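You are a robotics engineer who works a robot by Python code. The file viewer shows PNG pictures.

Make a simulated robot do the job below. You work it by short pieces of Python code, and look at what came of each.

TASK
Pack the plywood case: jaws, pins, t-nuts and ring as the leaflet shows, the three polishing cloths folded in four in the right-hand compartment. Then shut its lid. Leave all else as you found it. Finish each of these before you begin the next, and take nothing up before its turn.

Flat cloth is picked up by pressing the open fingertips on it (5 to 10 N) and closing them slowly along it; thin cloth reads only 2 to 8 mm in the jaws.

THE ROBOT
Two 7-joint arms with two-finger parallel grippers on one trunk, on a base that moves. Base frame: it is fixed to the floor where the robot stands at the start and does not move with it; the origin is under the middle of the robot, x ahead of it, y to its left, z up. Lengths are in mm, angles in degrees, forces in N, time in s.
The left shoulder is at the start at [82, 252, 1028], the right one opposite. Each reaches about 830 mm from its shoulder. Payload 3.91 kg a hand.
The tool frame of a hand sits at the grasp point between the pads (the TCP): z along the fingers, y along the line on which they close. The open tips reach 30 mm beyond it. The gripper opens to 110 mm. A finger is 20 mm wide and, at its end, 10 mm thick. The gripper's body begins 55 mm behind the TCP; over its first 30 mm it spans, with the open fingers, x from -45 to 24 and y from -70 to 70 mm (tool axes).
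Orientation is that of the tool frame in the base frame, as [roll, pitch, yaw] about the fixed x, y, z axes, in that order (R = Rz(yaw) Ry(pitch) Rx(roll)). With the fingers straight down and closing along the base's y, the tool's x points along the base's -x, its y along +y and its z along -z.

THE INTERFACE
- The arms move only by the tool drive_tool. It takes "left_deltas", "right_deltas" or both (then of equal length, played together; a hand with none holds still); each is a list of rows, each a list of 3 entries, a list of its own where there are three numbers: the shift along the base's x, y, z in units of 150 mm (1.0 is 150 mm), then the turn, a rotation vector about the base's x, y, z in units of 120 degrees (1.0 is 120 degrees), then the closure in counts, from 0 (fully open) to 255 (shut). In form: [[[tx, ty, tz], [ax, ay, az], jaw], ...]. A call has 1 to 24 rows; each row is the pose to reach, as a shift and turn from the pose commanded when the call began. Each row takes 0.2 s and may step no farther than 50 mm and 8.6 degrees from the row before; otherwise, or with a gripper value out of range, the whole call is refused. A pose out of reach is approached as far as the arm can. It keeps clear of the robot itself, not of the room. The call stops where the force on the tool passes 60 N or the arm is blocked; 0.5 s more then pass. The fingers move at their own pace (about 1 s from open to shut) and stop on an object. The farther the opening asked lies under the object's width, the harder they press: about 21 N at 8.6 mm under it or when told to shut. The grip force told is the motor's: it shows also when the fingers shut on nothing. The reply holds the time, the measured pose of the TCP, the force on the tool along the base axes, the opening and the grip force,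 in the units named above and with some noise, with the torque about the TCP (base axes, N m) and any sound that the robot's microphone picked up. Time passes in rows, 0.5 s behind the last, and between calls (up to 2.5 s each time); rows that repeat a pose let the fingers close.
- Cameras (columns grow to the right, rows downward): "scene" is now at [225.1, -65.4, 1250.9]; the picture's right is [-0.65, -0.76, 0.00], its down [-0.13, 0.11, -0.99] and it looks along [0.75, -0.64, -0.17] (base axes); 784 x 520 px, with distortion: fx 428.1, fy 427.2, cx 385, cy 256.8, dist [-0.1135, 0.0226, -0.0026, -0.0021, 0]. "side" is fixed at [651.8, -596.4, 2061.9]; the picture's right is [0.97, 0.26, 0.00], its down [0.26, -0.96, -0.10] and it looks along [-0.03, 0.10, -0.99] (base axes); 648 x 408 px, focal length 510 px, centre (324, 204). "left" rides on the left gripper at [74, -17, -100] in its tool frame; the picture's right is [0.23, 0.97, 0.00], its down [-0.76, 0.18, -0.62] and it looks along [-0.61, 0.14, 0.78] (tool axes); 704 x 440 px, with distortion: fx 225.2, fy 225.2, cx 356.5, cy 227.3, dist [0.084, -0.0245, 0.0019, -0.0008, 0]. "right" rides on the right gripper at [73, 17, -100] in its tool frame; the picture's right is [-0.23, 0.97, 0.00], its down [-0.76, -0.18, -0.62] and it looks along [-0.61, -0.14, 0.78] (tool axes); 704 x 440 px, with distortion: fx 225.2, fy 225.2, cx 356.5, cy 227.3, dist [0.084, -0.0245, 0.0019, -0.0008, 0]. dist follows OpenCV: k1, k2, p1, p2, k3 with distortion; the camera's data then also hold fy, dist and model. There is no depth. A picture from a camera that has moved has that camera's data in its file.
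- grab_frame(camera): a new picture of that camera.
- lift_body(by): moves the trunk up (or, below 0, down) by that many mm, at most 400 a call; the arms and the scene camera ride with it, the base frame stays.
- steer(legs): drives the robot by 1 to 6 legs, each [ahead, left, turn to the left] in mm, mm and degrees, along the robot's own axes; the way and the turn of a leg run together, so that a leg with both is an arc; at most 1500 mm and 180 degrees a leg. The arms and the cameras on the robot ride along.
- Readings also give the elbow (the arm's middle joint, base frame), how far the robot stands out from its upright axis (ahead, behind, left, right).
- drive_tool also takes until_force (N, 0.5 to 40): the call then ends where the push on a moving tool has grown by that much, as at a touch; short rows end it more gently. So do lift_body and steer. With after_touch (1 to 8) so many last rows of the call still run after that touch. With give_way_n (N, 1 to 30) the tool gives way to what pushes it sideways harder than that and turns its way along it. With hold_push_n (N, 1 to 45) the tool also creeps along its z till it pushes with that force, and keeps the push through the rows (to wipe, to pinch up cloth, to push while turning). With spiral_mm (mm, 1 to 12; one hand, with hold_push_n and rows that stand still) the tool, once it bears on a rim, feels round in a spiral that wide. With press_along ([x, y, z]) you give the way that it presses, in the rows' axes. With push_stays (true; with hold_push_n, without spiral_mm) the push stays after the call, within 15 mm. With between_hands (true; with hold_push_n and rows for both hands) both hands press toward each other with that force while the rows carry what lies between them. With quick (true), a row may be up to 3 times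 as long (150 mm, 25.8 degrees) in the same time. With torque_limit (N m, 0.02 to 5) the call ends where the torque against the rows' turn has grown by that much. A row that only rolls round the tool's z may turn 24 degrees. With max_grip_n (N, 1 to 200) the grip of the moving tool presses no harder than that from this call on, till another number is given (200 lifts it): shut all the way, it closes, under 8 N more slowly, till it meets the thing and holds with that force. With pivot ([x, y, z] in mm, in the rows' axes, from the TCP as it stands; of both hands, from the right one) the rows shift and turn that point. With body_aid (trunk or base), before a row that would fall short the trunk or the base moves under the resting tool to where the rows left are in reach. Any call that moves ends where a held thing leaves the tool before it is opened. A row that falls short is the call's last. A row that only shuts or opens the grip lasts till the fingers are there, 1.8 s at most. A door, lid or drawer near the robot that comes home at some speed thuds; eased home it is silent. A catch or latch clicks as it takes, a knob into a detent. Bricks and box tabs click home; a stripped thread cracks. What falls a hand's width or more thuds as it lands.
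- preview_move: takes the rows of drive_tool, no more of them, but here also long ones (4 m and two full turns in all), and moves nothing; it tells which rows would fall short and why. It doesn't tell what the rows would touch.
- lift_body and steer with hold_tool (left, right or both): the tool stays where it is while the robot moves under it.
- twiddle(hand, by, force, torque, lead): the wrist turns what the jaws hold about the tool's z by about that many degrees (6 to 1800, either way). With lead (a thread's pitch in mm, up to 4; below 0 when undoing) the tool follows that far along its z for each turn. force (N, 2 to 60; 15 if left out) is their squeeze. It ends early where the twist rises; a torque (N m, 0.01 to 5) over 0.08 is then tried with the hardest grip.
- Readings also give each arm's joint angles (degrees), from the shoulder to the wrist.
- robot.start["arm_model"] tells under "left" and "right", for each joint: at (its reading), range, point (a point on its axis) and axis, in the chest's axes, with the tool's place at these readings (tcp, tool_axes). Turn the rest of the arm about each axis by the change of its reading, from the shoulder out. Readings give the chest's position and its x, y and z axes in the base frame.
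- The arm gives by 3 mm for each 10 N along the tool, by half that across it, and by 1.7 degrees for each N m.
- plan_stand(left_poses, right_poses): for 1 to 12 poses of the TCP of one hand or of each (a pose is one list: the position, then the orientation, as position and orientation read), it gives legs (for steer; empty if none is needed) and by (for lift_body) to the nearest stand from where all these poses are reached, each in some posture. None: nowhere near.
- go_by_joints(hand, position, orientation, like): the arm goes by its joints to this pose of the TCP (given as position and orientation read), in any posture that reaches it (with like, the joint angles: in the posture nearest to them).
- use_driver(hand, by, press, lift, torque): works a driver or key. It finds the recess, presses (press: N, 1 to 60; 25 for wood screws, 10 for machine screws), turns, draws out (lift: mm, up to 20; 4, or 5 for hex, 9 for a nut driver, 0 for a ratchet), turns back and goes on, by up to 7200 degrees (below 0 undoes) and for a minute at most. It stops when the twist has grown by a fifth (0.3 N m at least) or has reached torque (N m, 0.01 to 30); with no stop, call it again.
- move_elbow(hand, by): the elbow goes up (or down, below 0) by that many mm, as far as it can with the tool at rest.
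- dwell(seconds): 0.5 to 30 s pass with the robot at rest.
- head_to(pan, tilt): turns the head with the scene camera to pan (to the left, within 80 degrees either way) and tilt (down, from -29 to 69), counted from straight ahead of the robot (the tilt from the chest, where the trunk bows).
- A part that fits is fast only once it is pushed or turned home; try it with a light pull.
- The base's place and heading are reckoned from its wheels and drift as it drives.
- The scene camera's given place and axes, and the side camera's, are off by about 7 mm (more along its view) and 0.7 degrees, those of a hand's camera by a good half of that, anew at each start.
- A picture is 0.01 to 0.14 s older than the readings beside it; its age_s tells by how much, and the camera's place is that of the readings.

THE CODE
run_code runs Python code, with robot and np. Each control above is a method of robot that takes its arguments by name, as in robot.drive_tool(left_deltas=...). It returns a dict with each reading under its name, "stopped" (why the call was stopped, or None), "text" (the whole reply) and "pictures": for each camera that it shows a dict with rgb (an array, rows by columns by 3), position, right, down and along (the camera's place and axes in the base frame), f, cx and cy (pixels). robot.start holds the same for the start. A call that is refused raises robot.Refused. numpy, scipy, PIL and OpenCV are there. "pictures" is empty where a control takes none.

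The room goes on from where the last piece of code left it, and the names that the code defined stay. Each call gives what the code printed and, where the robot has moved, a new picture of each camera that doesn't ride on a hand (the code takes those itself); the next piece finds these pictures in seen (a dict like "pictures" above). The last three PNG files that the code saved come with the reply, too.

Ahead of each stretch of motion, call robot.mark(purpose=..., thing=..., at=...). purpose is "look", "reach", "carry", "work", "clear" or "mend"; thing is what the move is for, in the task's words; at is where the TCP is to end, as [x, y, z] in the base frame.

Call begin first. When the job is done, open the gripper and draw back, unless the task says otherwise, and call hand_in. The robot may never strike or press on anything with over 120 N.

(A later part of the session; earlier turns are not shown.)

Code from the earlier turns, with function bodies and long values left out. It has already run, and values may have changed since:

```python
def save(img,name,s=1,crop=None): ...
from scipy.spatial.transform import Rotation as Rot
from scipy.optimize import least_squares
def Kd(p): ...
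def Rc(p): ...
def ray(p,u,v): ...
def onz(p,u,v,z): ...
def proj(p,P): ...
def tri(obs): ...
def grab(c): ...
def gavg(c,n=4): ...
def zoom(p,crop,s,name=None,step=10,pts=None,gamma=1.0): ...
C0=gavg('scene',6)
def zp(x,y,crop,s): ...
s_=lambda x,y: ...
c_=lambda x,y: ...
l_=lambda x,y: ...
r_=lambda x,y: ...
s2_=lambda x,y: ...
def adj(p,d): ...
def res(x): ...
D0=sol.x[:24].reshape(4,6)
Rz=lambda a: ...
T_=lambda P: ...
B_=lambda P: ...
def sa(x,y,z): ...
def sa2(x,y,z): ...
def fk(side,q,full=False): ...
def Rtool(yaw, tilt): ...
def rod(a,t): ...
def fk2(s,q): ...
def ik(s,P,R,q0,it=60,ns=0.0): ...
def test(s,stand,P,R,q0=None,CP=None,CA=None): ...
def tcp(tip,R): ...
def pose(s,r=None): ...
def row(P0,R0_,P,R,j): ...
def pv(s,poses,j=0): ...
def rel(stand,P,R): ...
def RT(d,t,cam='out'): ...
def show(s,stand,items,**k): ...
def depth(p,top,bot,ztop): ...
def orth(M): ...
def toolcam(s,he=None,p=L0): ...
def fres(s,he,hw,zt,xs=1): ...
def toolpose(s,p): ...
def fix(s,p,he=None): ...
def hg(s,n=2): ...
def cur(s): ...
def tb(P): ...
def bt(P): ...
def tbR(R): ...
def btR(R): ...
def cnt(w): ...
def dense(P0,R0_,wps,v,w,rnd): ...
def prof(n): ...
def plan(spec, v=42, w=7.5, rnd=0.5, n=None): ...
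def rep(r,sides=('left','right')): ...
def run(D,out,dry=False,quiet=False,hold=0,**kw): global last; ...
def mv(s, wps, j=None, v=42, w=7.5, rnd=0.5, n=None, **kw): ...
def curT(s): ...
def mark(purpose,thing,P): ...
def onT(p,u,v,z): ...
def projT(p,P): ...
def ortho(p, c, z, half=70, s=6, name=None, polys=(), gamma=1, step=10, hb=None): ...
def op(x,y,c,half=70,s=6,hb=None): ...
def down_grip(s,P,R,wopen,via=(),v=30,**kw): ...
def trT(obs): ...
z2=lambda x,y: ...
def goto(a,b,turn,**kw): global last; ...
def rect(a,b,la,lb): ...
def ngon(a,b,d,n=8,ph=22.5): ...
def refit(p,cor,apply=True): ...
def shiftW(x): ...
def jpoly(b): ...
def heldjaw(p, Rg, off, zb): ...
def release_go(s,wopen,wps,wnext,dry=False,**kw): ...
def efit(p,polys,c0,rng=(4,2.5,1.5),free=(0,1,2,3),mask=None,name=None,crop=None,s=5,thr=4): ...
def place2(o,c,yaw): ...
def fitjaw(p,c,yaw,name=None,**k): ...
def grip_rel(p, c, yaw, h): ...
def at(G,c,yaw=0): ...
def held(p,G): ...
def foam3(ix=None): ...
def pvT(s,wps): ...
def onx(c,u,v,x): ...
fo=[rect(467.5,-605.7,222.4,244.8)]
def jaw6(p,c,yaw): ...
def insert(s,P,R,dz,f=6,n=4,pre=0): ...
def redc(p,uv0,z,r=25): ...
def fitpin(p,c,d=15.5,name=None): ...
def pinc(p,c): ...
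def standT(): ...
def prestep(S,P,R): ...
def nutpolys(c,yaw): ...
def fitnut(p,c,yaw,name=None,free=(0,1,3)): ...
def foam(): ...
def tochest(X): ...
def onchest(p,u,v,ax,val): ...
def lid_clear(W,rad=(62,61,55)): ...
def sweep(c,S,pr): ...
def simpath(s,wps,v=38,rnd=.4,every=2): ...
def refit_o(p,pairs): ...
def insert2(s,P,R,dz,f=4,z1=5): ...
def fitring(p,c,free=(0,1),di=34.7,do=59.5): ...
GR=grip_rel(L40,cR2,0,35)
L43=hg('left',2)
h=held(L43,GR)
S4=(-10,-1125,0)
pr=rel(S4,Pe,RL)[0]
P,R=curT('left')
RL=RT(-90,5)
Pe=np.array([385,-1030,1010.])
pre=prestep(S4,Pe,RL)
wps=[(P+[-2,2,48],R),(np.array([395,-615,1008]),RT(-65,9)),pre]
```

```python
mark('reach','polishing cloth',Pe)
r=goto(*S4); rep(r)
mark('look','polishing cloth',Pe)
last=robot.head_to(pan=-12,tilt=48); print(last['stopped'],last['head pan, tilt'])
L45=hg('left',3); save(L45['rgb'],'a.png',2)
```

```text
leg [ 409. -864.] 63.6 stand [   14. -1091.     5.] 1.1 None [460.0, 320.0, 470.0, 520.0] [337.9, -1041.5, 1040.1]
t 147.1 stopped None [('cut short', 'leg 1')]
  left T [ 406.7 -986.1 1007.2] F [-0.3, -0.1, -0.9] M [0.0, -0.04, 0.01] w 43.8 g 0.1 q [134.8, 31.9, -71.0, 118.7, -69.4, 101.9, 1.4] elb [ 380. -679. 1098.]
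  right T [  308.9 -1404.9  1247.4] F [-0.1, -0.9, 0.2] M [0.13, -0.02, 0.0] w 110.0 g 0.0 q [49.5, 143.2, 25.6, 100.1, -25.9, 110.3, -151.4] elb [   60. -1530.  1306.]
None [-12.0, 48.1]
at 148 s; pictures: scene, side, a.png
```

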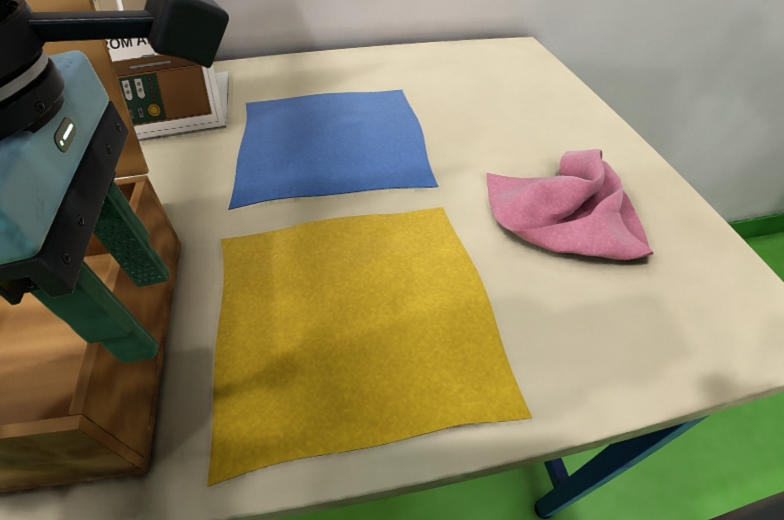

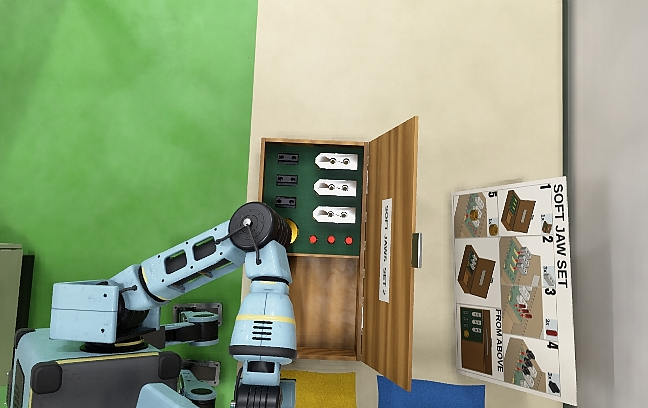

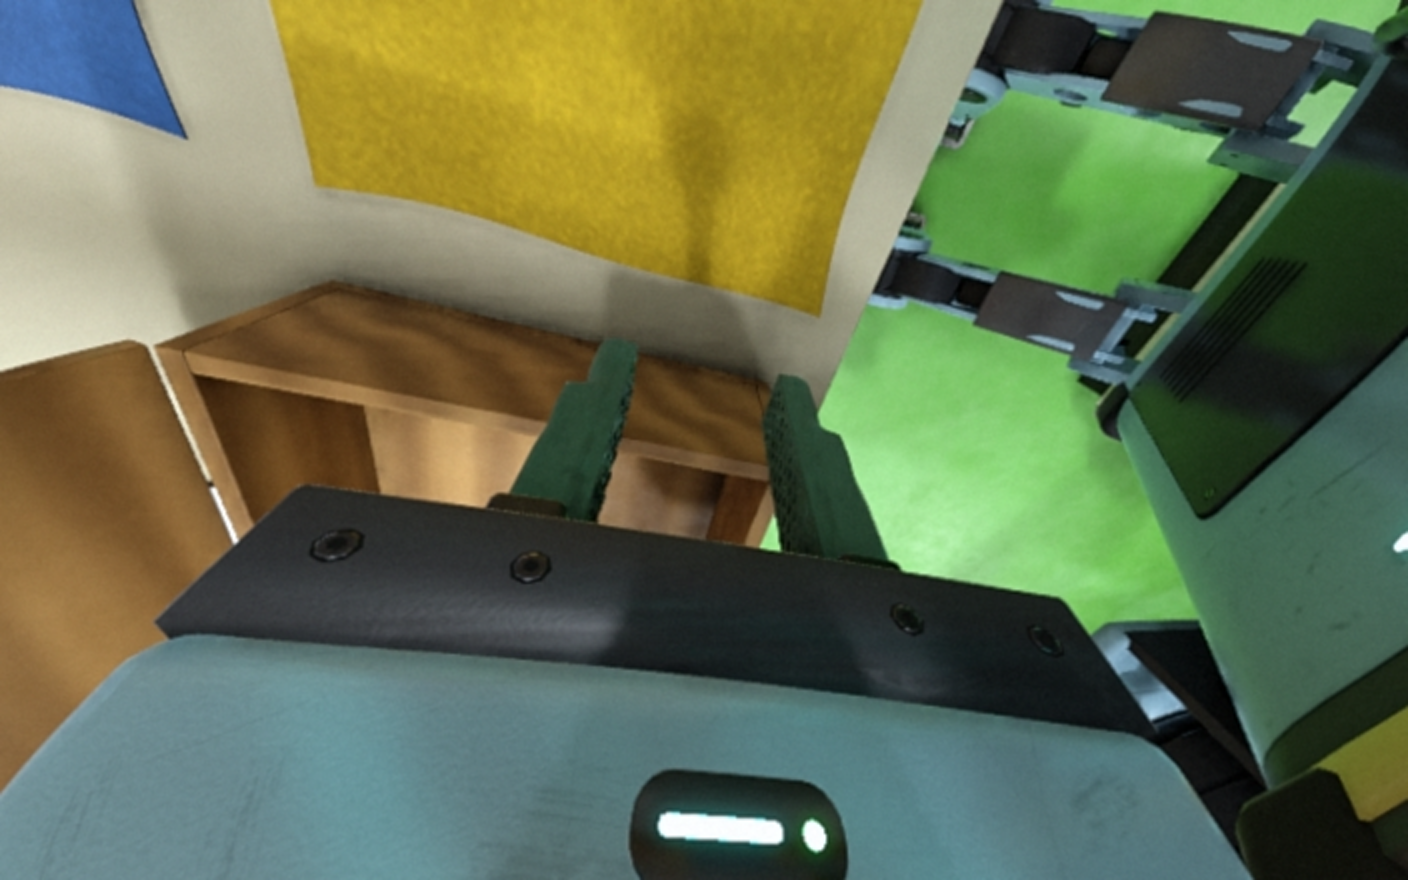

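```python
print(r['text'][:600]); print({k:v for k,v in r.items() if k not in robot.start})
cor=[((584.9,-950.4,853),z2(331,280)),((584.9,-950.4,945),z2(155,345)),((333,-996.6,855),z2(822,317)),((582,-994.2,855),z2(314,185)),((632.1,-998.8,855),z2(188,139))]
for P,uv in cor: print(P,onT(L45,*uv,P[2]).round(1))
refit(L45,cor,apply=False)
C1=gavg('scene',4)
for P,uv in [((333,-996.6,855),(208,486)),((582,-994.2,855),(222,239)),((632.1,-998.8,855),(229,209)),((881,-1010,855),(246,103)),((338.5,-1246,855),(532,418)),((584.9,-950.4,945),(146,176)),((348.5,-950.4,853),(149,473))]: print(P,onT(C1,*uv,P[2]).round(1))
```

```text
clock: 147.1
left_position: [628.7, -862.7, 1002.0]
left_orientation: [179.8, -4.8, -74.8]
left_wrist_force: [-0.3, -0.1, -0.9]
left_wrist_torque: [0.0, -0.04, 0.01]
left_gripper_width: 43.8
left_grasp_force: 0.1
left_joint angles: [134.8, 31.9, -71.0, 118.7, -69.4, 101.9, 1.4]
left_elbow: [527.9, -571.0, 1093.0]
right_position: [636.1, -1292.8, 1242.2]
right_orientation: [-179.7, 0.1, -165.1]
right_wrist_force: [-0.1, -0.9, 0.2]
right_wrist_torque: [0.13, -0.02, 0.0]
right_gripper_width: 110.0
right_grasp_force: 0.0
right_joint angles: [49.5, 143.2, 25.6, 100.1, -25.9, 110.3, -151.4]
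right_el
{'cut short': 'leg 1'}
(584.9, -950.4, 853) [ 593.3 -943.5  853. ]
(584.9, -950.4, 945) [ 593.4 -943.   945. ]
(333, -996.6, 855) [ 336.7 -989.8  855. ]
(582, -994.2, 855) [ 590.2 -987.9  855. ]
(632.1, -998.8, 855) [ 637.4 -993.1  855. ]
fit [ 6.07  5.71  3.06 -0.11] rms 1.16
(333, -996.6, 855) [ 343.  -988.3  855. ]
(582, -994.2, 855) [ 603.9 -986.2  855. ]
(632.1, -998.8, 855) [ 654.  -991.3  855. ]
(881, -1010, 855) [  914.9 -1002.2   855. ]
(338.5, -1246, 855) [  347.8 -1243.8   855. ]
(584.9, -950.4, 945) [ 611.8 -935.7  945. ]
(348.5, -950.4, 853) [ 359.7 -941.2  853. ]
at 148 s; pictures: none, as the robot has not moved
```

```python
shiftW(np.array([6.3,6.2,1.5,0]))
Rc0=Rc(C0); HC=np.r_[Rc0.T@D0[1][:3],Rc0.T@D0[1][3:]]
def fixC(p,hc=None):
    hc=HC if hc is None else hc; M=Rc(p); return adj(p,np.r_[M@hc[:3],M@hc[3:]])
kn=[((333,-996.4,854.5),(208,486)),((582.5,-994.2,854.5),(222,239)),((632,-999,854.5),(229,209)),((881,-1010,854.5),(246,103)),((338.5,-1246,854.5),(532,418)),((584.9,-950.4,945),(146,176)),((348.5,-950.4,853),(149,473))]
def f(x): return np.r_[(projT(fixC(C1,x),np.array([k[0] for k in kn]))-np.array([k[1] for k in kn])).ravel()/1.0,(x[:3]-HC[:3])/4,(x[3:]-HC[3:])/.4]
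print(HC.round(2),f(HC)[:14].round(1)); so=least_squares(f,HC); print(so.x.round(2),so.fun[:14].round(1)); HC=so.x
def sg(n=3): return fixC(gavg('scene',n))
C1f=fixC(C1)
ortho(C1f,(620,-1270),854.5,340,1.8,'a.png',step=50,hb=370)
zoom(C1,(470,130,670,280),6,'b.png'); print(standT())
```

```text
[ 0.47  7.6   6.04 -0.2   0.04 -0.04] [-2.6 -2.8 -2.3  0.1 -2.2 -0.7 -1.6 -0.1 -1.2 -3.8 -0.1 -0.1 -3.3 -2. ]
[-1.38  3.84  6.68 -0.49  0.   -0.21] [-0.3 -0.5 -0.6  0.9 -0.5 -0.1 -0.1 -0.6  0.8 -0.8  1.7  0.9 -1.   0.1]
(7.454035893189758, -1097.4054878752859, 1.1697728349507504)
at 148 s; pictures: a.png, b.png
```

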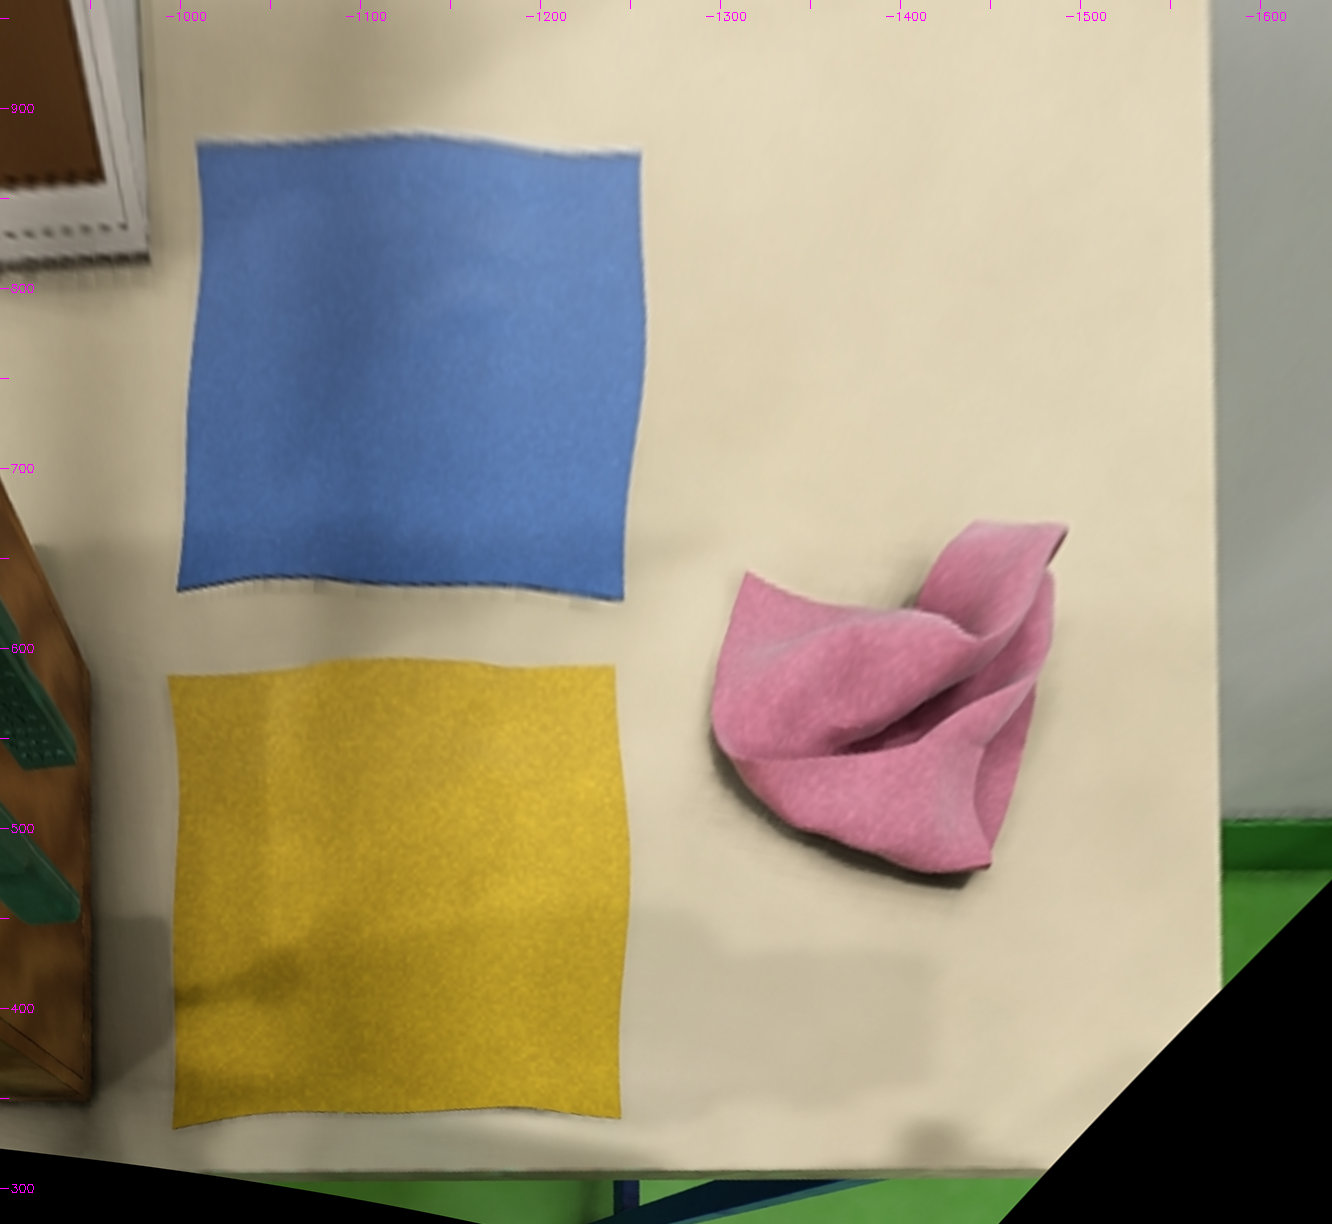

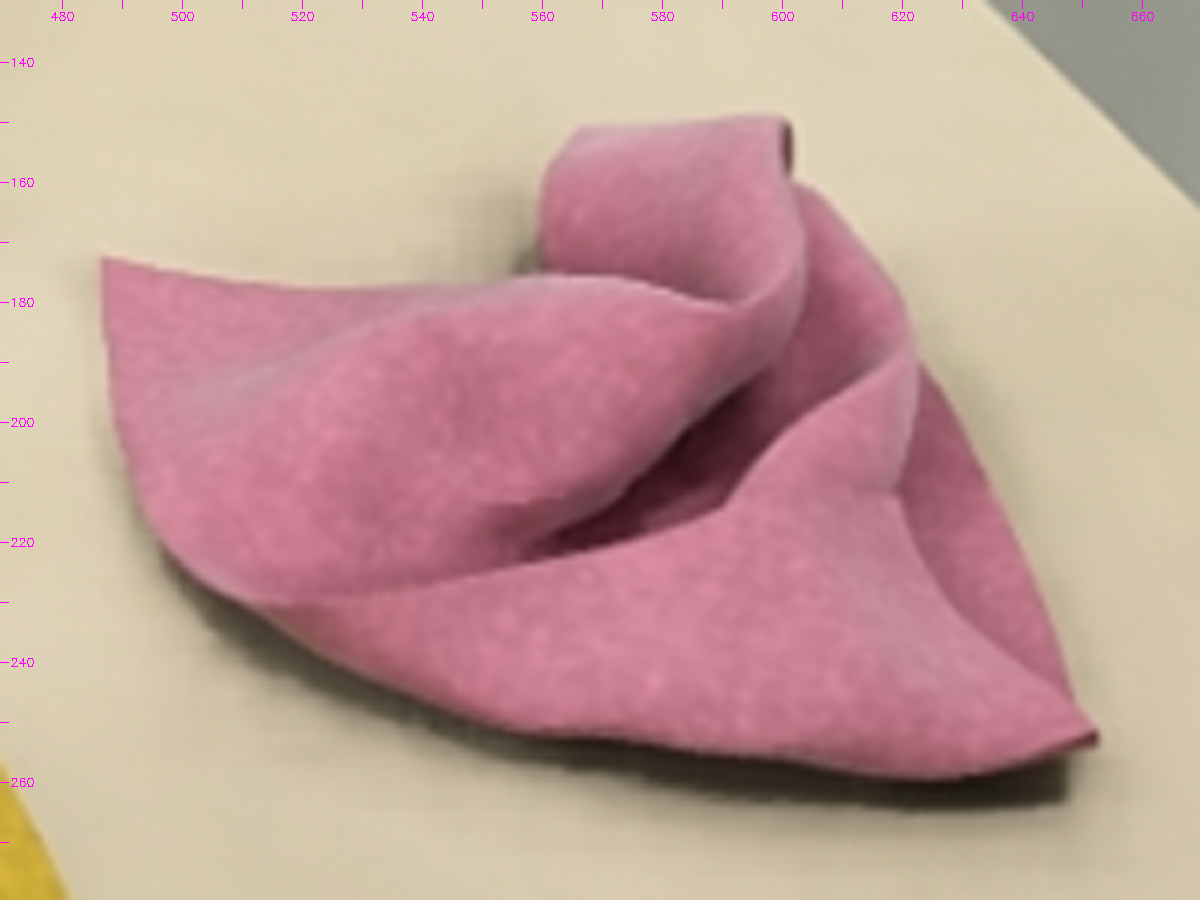

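```python
S=standT()
def lid_clear(W,rad=(62,61,50)):
    A=np.array([590,-475,945.]);u=np.array([63,0,228.]);Lu=np.linalg.norm(u);u/=Lu
    out=[]
    for (p,q),r_ in zip([(W[1],W[3]),(W[3],W[5]+(W[3]-W[5])*.22),(W[5],W[6]+(W[6]-W[5])*1.0)],rad):
        X=p+np.linspace(0,1,30)[:,None]*(q-p); s=np.clip((X-A)@u,0,Lu); b=np.clip(X[:,1],-950,-475)
        C=A+s[:,None]*u; C[:,1]=b; out.append(round(np.linalg.norm(X-C,axis=1).min()-r_))
    return out
def chk(s,S,tip,R,**k):
    q,e,m,W=test(s,S,np.array(tip,float)-10*R[:,2],R,q0=[130,20,-90,90,-90,85,0],**k); print(s,tip,'err',round(e),q.round(0),'elb',W[3].round(0),'wr',W[5].round(0),lid_clear(W)); return q
RL=RT(-90,8); RRt=RT(90,10)
for tip in [(350,-1030,853),(465,-1030,950),(570,-1030,860)]: chk('left',S,tip,RL)
for tip in [(350,-1211,950),(350,-1211,853),(465,-1211,950),(570,-1211,860)]: qr=chk('right',S,tip,RRt)
pvT('left',[(np.array([350,-1026,950.]),RL),(np.array([350,-1026,883.]),RL),(np.array([465,-1026,980.]),RL),(np.array([570,-1026,890.]),RL)])
```

```text
left (350, -1030, 853) err 0 [128.  30. -89. 133. -87.  82.  12.] elb [ 383. -695. 1048.] wr [  350. -1002.  1051.] [165, 166, 199]
left (465, -1030, 950) err 0 [137.  28. -85. 107. -74.  89. -10.] elb [ 381. -709. 1101.] wr [  465. -1002.  1148.] [181, 129, 110]
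left (570, -1030, 860) err 0 [128.  22. -91.  85. -83.  84. -27.] elb [ 403. -743. 1050.] wr [  570. -1002.  1058.] [147, 24, 19]
right (350, -1211, 950) err 0 [135.  43. -76. 135. -69.  89.   6.] elb [  355. -1549.  1087.] wr [  350. -1246.  1147.] [565, 397, 327]
right (350, -1211, 853) err 0 [125.  44. -86. 140. -87.  83.   7.] elb [  358. -1554.  1033.] wr [  350. -1246.  1050.] [562, 384, 316]
right (465, -1211, 950) err 0 [136.  40. -82. 114. -74.  90. -13.] elb [  367. -1532.  1087.] wr [  465. -1246.  1147.] [556, 346, 263]
right (570, -1211, 860) err 0 [127.  33. -89.  92. -83.  84. -30.] elb [  393. -1498.  1041.] wr [  570. -1246.  1057.] [523, 301, 227]
every row is in reach
at 148 s; pictures: scene, side
```

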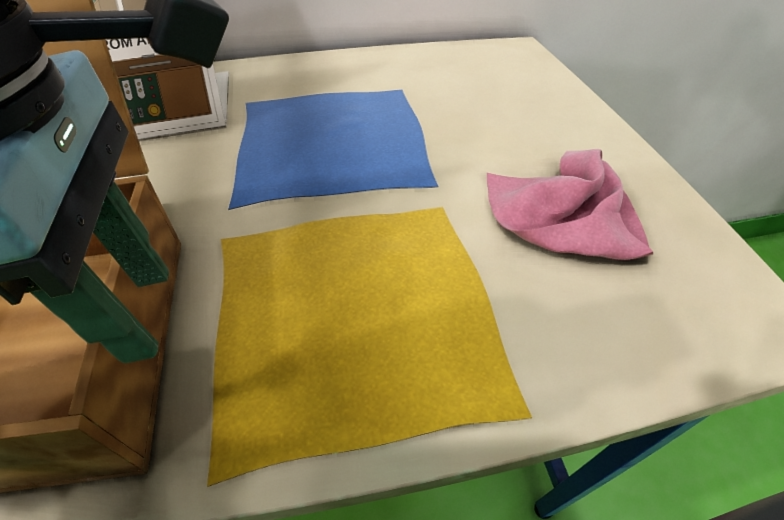

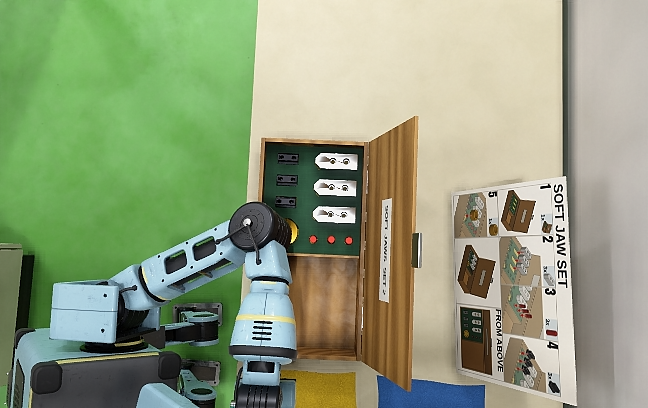

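```python
def gbj(s,P,R,like):
    global last
    r=robot.go_by_joints(hand=s,position=tb(P).tolist(),orientation=Rot.from_matrix(tbR(R)).as_euler('xyz',degrees=True).tolist(),like=[float(x) for x in like]); last=r; rep(r,(s,)); return r
Pr=np.array([365,-1230,995.]); qr=chk('right',S,Pr+30*RRt[:,2],RRt)
mark('reach','polishing cloth',Pr)
try: r=gbj('right',Pr,RRt,qr)
except robot.Refused as e: print(e)
R1=hg('right',3); save(R1['rgb'],'a.png',2)
```

```text
right [  365.         -1224.79055467   965.45576741] err 0 [137.  45. -75. 132. -67.  91.   2.] elb [  346. -1559.  1091.] wr [  365. -1260.  1162.] [570, 404, 331]
t 152.6 stopped None []
  right T [  365.2 -1230.5   994.7] F [-0.1, -0.4, -0.2] M [0.05, -0.01, 0.0] w 110.0 g 0.1 q [135.8, 45.4, -70.8, 131.4, -65.2, 94.5, 1.7] elb [  347. -1559.  1093.]
at 153 s; pictures: scene, side, a.png
```

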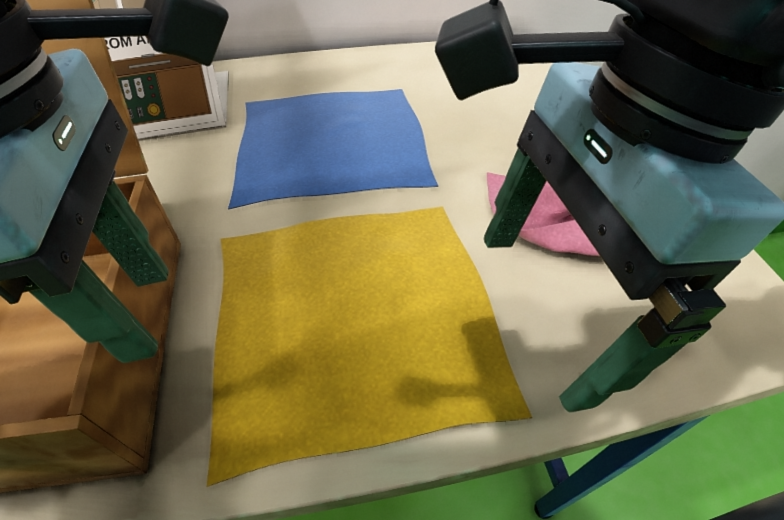

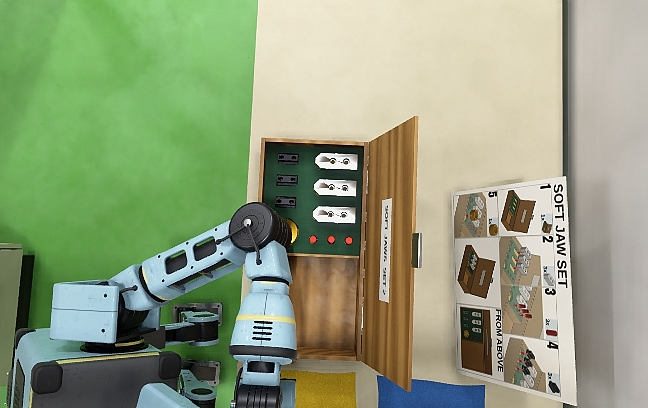

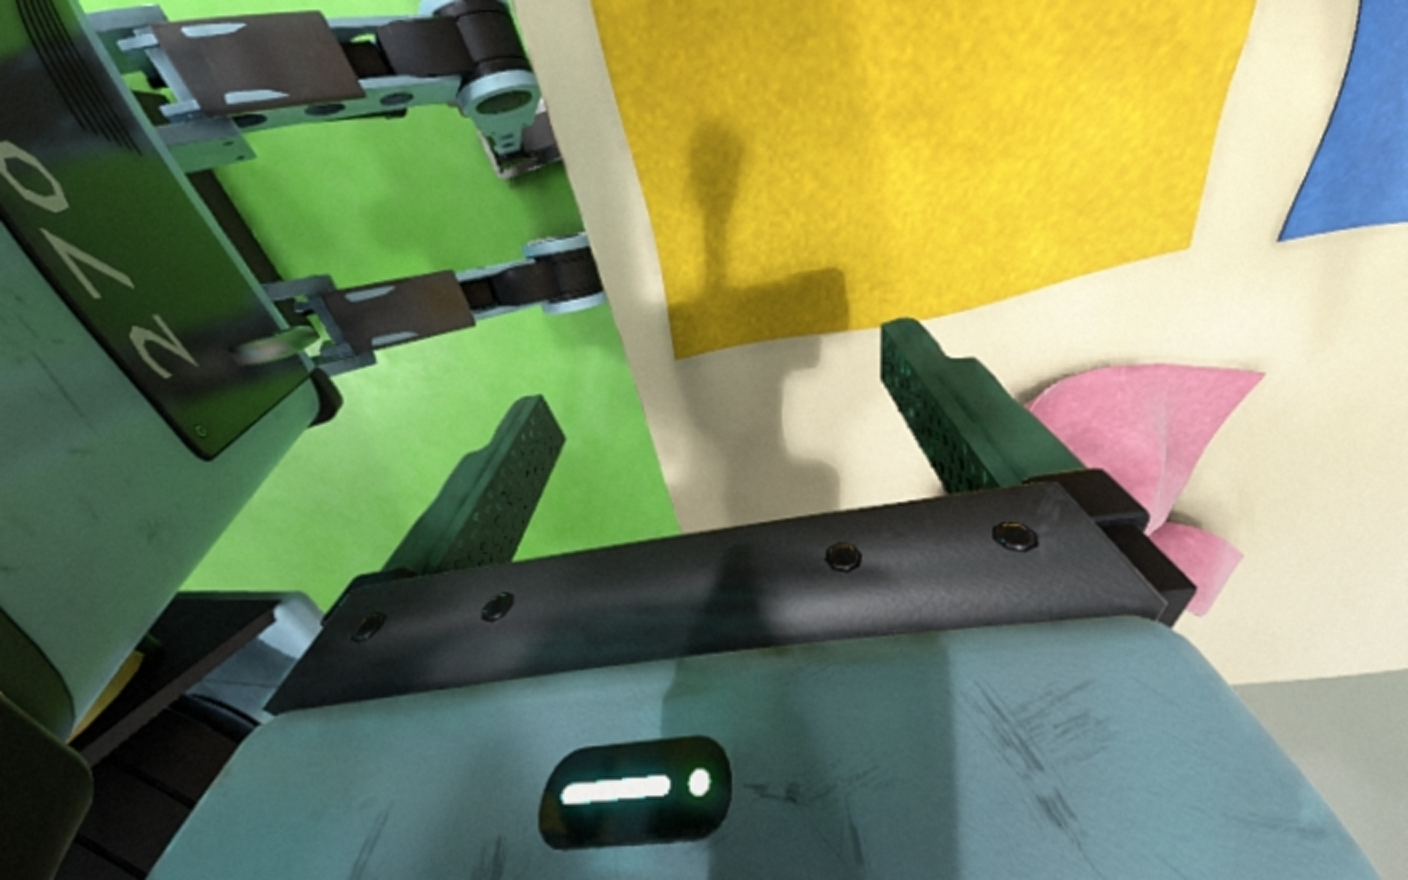

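```python
def mv2(wl,wr,jl=None,jr=None,v=42,w=7.5,rnd=.5,n=None,**kw):
    f=lambda ws:[(tb(p),tbR(R)) for p,R in ws]
    return run(*plan({'left':(f(wl),jl),'right':(f(wr),jr)},v,w,rnd,n),**kw)
def T30(tip,R): return (np.array(tip,float)-30*R[:,2],R)
wl=[T30((375,-1026,945),RL),T30((356,-1030,900),RL),T30((355,-1030,865),RL)]; wr=[T30((360,-1213,910),RRt),T30((359,-1211,865),RRt)]
if 'every row' in mv2(wl,wr,cnt(44),cnt(44),v=28,dry=True)['text']:
    mark('reach','polishing cloth',wl[-1][0])
    r=mv2(wl,wr,cnt(44),cnt(44),v=28)
    L46=hg('left',3); R2=hg('right',3)
    save(np.hstack([ortho(L46,(360,-1030),854.5,55,6),ortho(R2,(360,-1211),854.5,55,6)]),'a.png')
    save(np.hstack([L46['rgb'],R2['rgb']]),'b.png')
```

```text
8 rows: every row is in reach
t 154.6 stopped None []
  left T [  355.6 -1024.9   893.6] F [-0.2, 0.1, -0.7] M [-0.03, -0.03, 0.01] w 43.8 g 0.0 q [123.9, 30.3, -79.5, 132.3, -84.7, 89.8, 11.0] elb [ 386. -694. 1037.]
  right T [  359.8 -1216.1   894.7] F [0.0, -0.3, 0.1] M [0.04, -0.02, -0.01] w 43.8 g 0.0 q [124.4, 44.8, -79.1, 138.2, -82.5, 87.3, 5.1] elb [  357. -1555.  1039.]
at 155 s; pictures: scene, side, a.png, b.png
```

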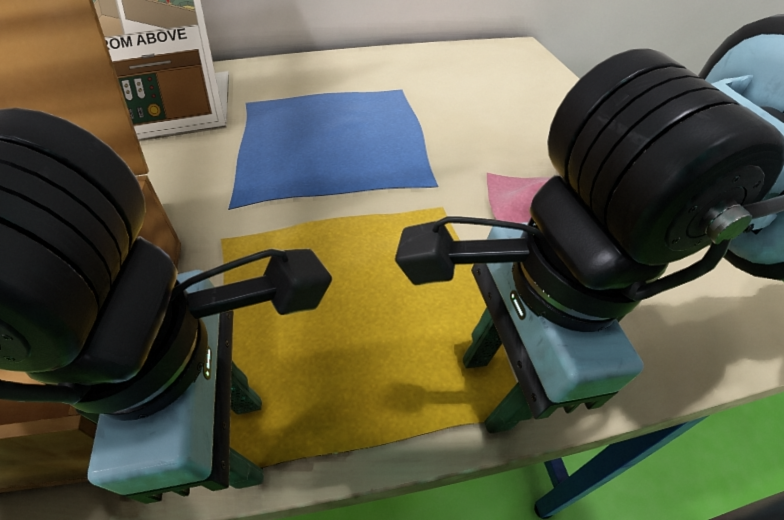

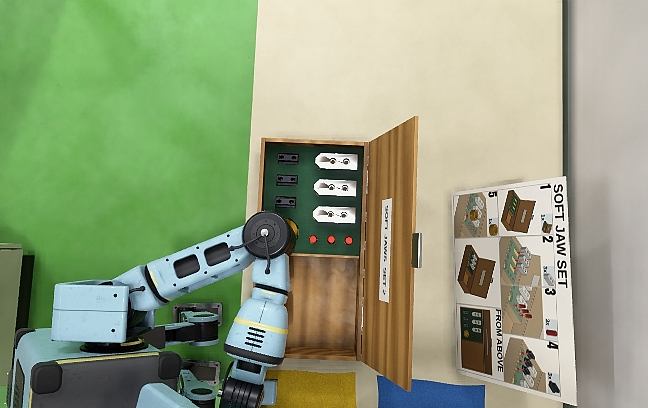

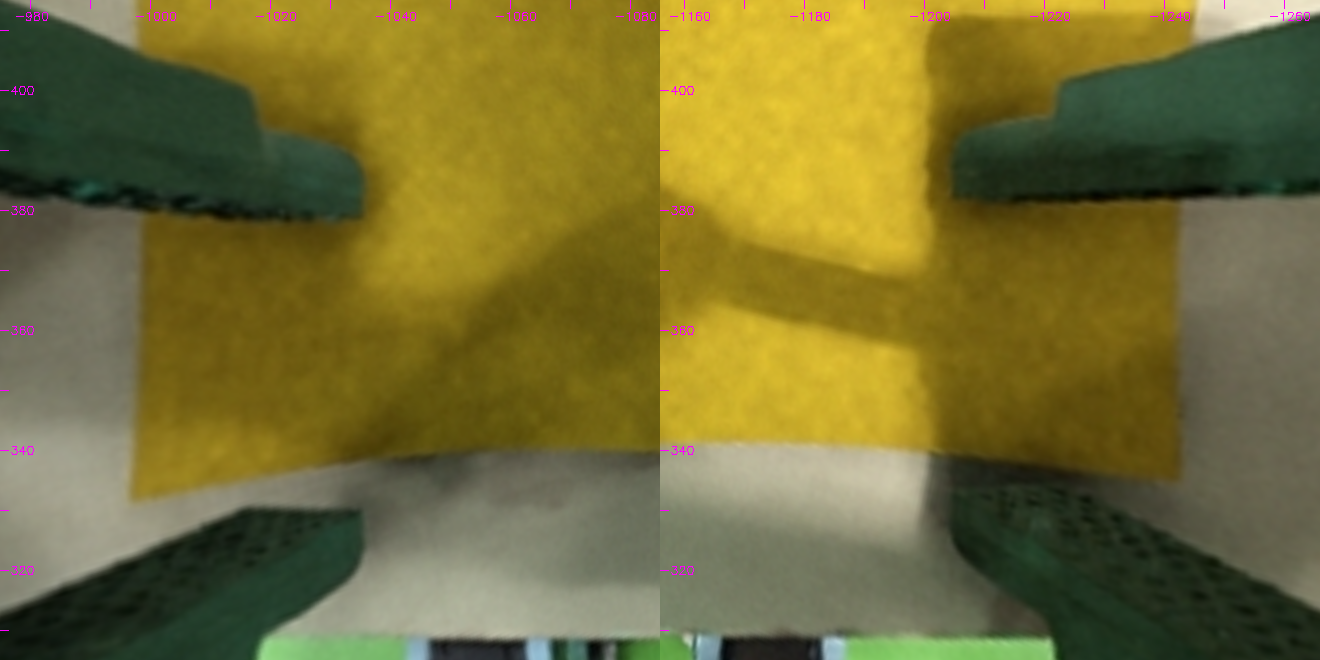

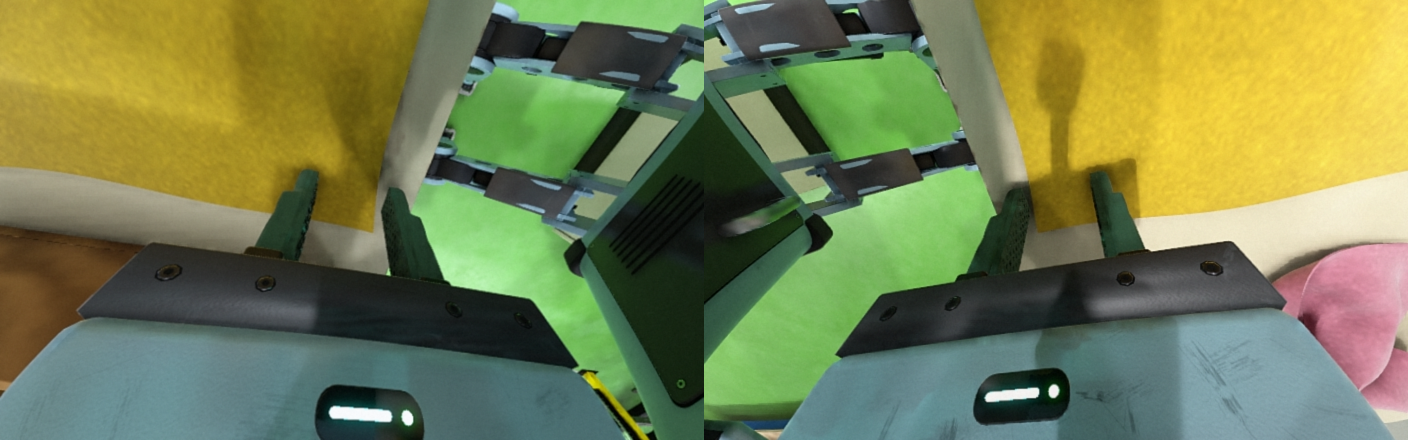

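```python
def pinch(spec,w0,force=7,nclose=8,nwait=3,**kw):
    # spec: side -> (tip to start the press from, R)
    D={s:cur(s) for s in spec}; out={}
    for s,(tip,R) in spec.items():
        P=tb(T30(tip,R)[0]); Rb=tbR(R)
        L=[((D[s][0]+P)/2,Rb,cnt(w0))]+[(P,Rb,cnt(w0))]*nwait
        L+=[(P,Rb,int(round(cnt(w0)+(255-cnt(w0))*(i+1)/nclose))) for i in range(nclose)]+[(P,Rb,255)]
        out[s]=L
    r=run(D,out,hold_push_n=force,**kw)
    for s in spec:
        P,R=curT(s); print(s,'tip',(P+30*R[:,2]).round(1))
    return r
mark('work','polishing cloth',T30((355,-1030,855),RL)[0])
r=pinch({'left':((354.5,-1030,858),RL),'right':((355,-1211,858),RRt)},44)
print({k:v for k,v in r.items() if k not in robot.start})
L47=hg('left',3); R3=hg('right',3)
save(np.hstack([zoom(L47,(250,100,450,270),3.5),zoom(R3,(250,100,450,270),3.5)]),'b.png')
```

```text
t 163.8 stopped None []
  left T [  355.  -1026.2   884.7] F [-0.2, -0.3, 7.2] M [0.01, -0.07, 0.0] w 7.7 g 3.3 q [122.8, 30.1, -80.4, 132.4, -86.4, 89.4, 11.2] elb [ 387. -695. 1030.]
  right T [  354.5 -1215.8   887.1] F [0.5, 1.1, 7.3] M [0.12, -0.02, 0.03] w 2.6 g 21.0 q [123.1, 44.9, -79.5, 139.7, -84.5, 86.9, 6.3] elb [  357. -1555.  1034.]
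left tip [  354.6 -1031.3   855.7]
right tip [  354.6 -1210.2   857.4]
{'left_mean force': [0.15, 0.0, 7.2], 'right_mean force': [0.69, -0.07, 7.28], "left joints allow a turn about the tool's z of": [180.0, -160.0], "right joints allow a turn about the tool's z of": [160.0, -180.0]}
at 164 s; pictures: scene, side, b.png
```

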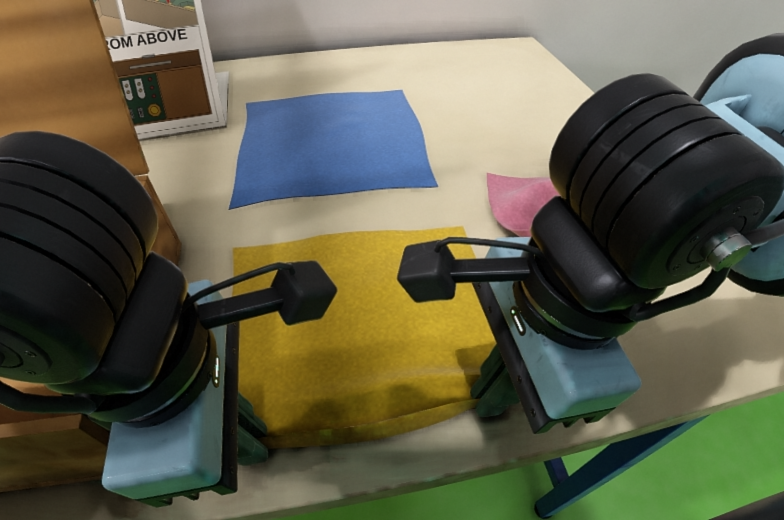

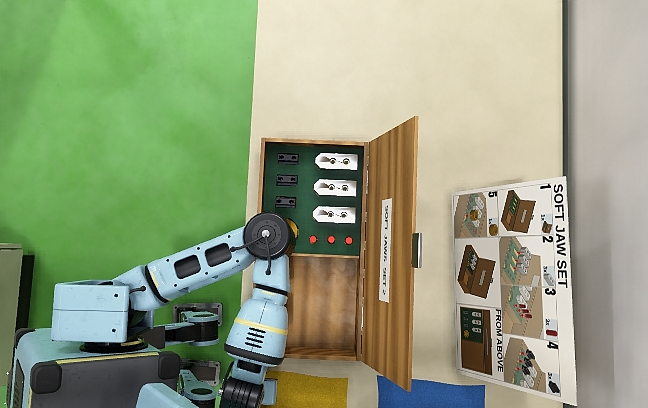

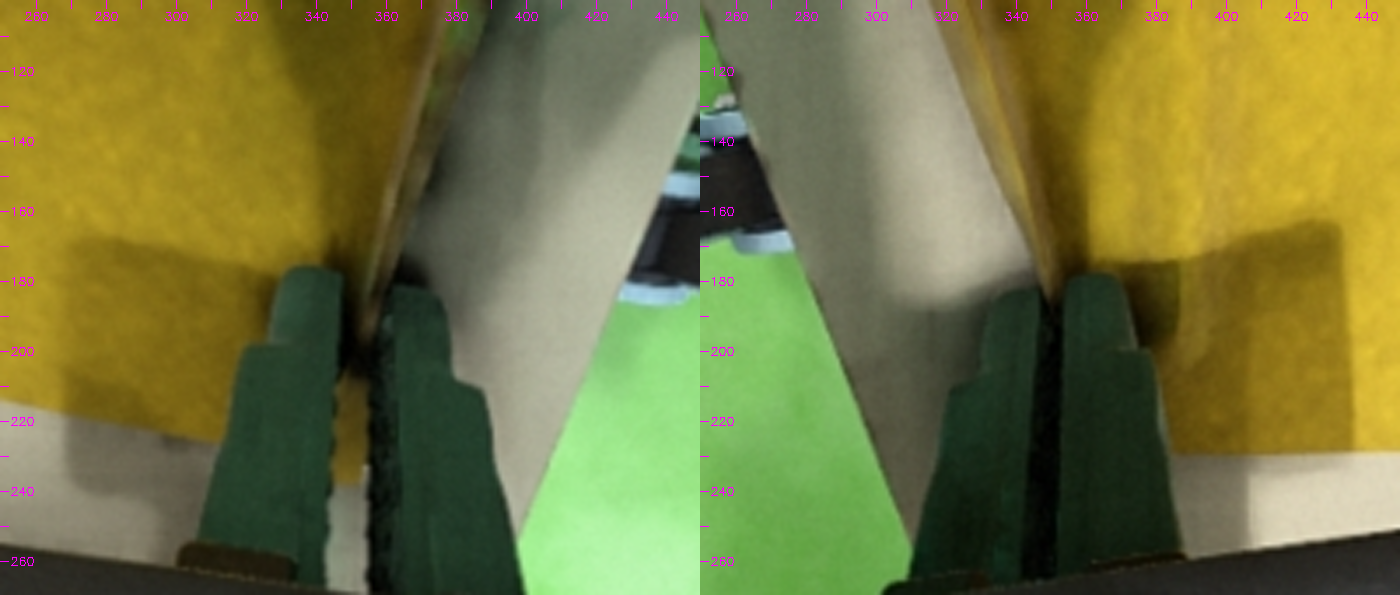

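```python
C2=sg(); L48=hg('left',2); R4=hg('right',2)
ortho(C2,(470,-1120),854.5,180,3,'a.png',step=20,hb=180)
save(np.hstack([zoom(L48,(250,100,450,270),3.5,gamma=.7),zoom(R4,(250,100,450,270),3.5,gamma=.7)]),'b.png')
zoom(C2,(200,330,560,500),4,'c.png',gamma=.7);
```

```text
at 164 s; pictures: a.png, b.png, c.png
```

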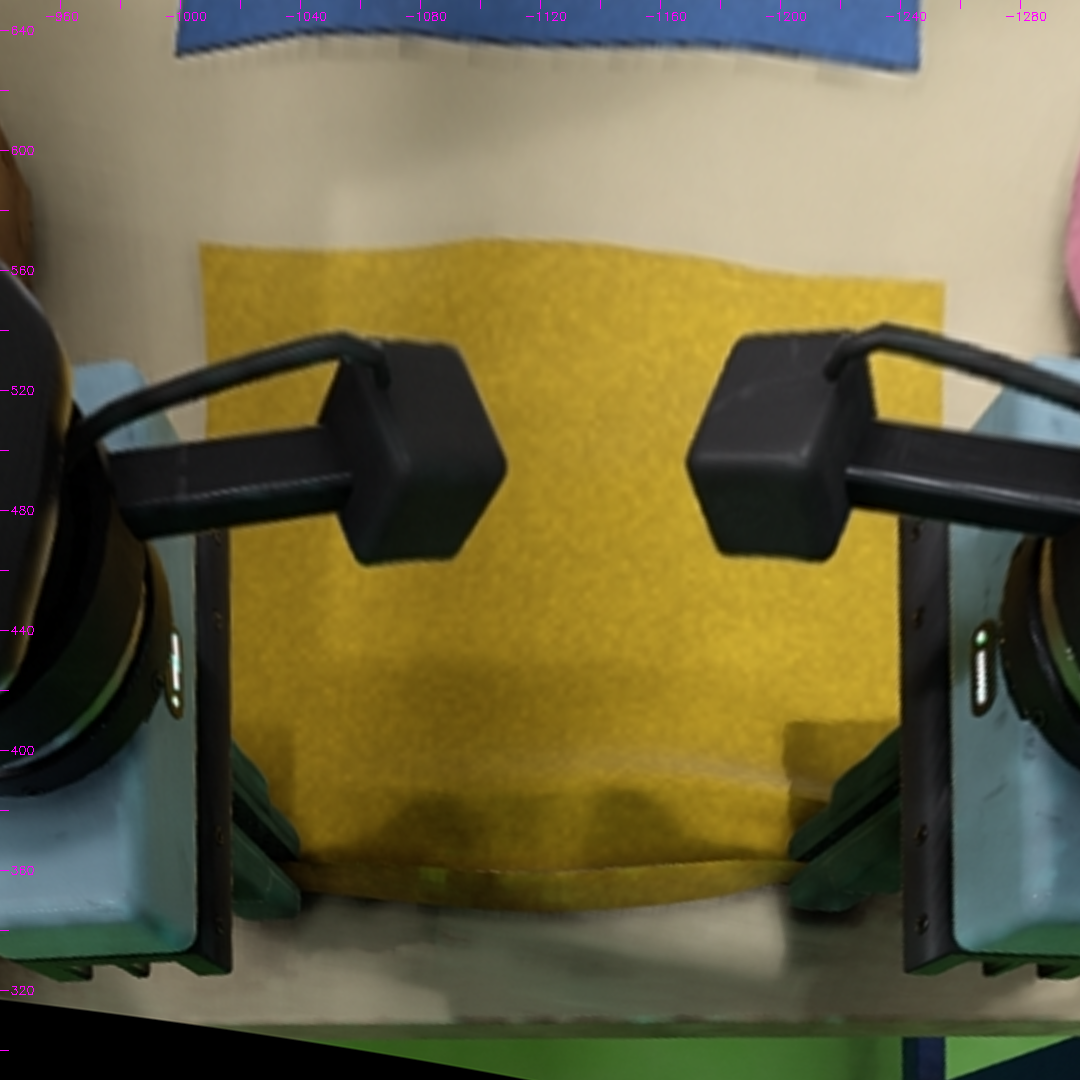

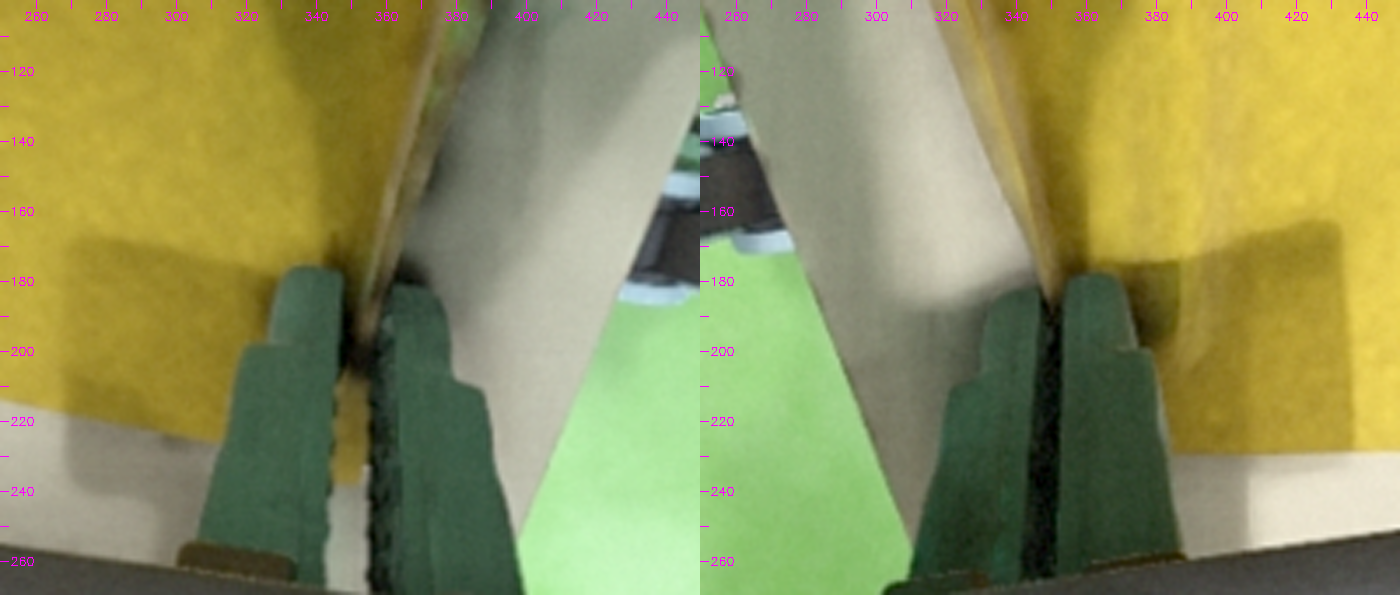

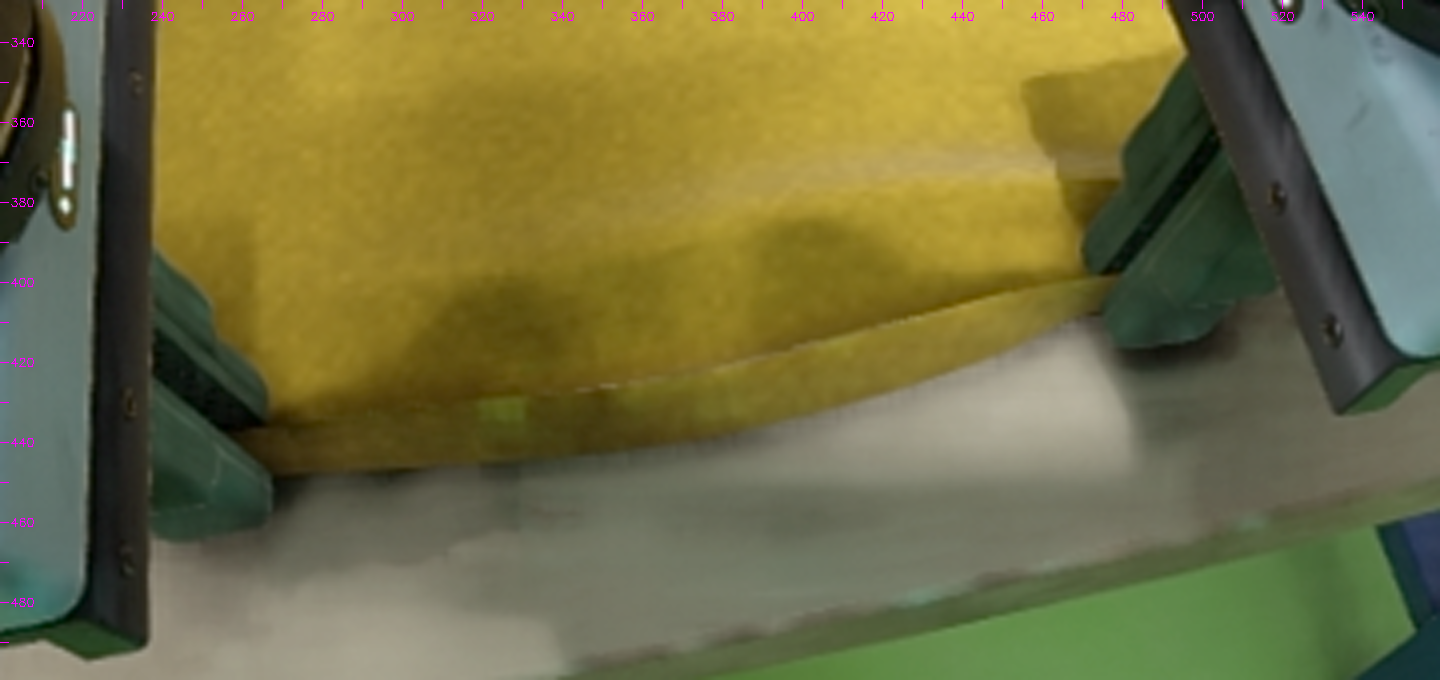

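```python
def arc(p0,p1,h,t0,t1,n=6):
    p0=np.array(p0,float);p1=np.array(p1,float); L=[]
    for t in np.linspace(t0,t1,n+1)[1:]:
        u=(1-np.cos(np.pi*t))/2; L.append(p0+(p1-p0)*u+[0,0,h*np.sin(np.pi*t)])
    return L
def both(tl,tr,Rl,Rr,jl=255,jr=255,pre=0,**kw):
    D={s:cur(s) for s in('left','right')}; f=lambda ts,R,j:[(tb(T30(t,R)[0]),tbR(R),j) for t in ts]
    out={'left':f(tl,Rl,jl),'right':f(tr,Rr,jr)}
    return run(D,out,**kw)
l0,l1=np.array([354.6,-1031.3,857]),np.array([526,-1041,868.]); r0,r1=np.array([354.6,-1210.2,858]),np.array([514,-1220,868.])
mark('work','polishing cloth',T30(l1,RL)[0])
r=both([l0,l0+[0,0,5]]+arc(l0,l1,68,0,.55,6),[r0,r0+[0,0,5]]+arc(r0,r1,64,0,.55,6),RL,RRt)
C3=sg(); L49=hg('left',2); R5=hg('right',2)
ortho(C3,(470,-1120),854.5,180,3,'a.png',step=20,hb=180)
save(np.vstack([L49['rgb'][:320],R5['rgb'][:320]]),'b.png',1.8)
```

```text
t 165.9 stopped None []
  left T [  453.3 -1031.3   956.9] F [-0.5, -0.4, -1.2] M [0.0, -0.08, 0.02] w 2.6 g 18.5 q [128.3, 26.6, -74.7, 110.1, -79.8, 96.7, -5.6] elb [ 394. -714. 1062.]
  right T [  447.  -1222.2   953.4] F [-0.5, -1.1, -0.2] M [0.18, -0.06, -0.01] w 2.6 g 21.1 q [128.8, 42.0, -75.4, 118.6, -76.1, 93.9, -10.0] elb [  365. -1542.  1062.]
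at 166 s; pictures: scene, side, a.png, b.png
```

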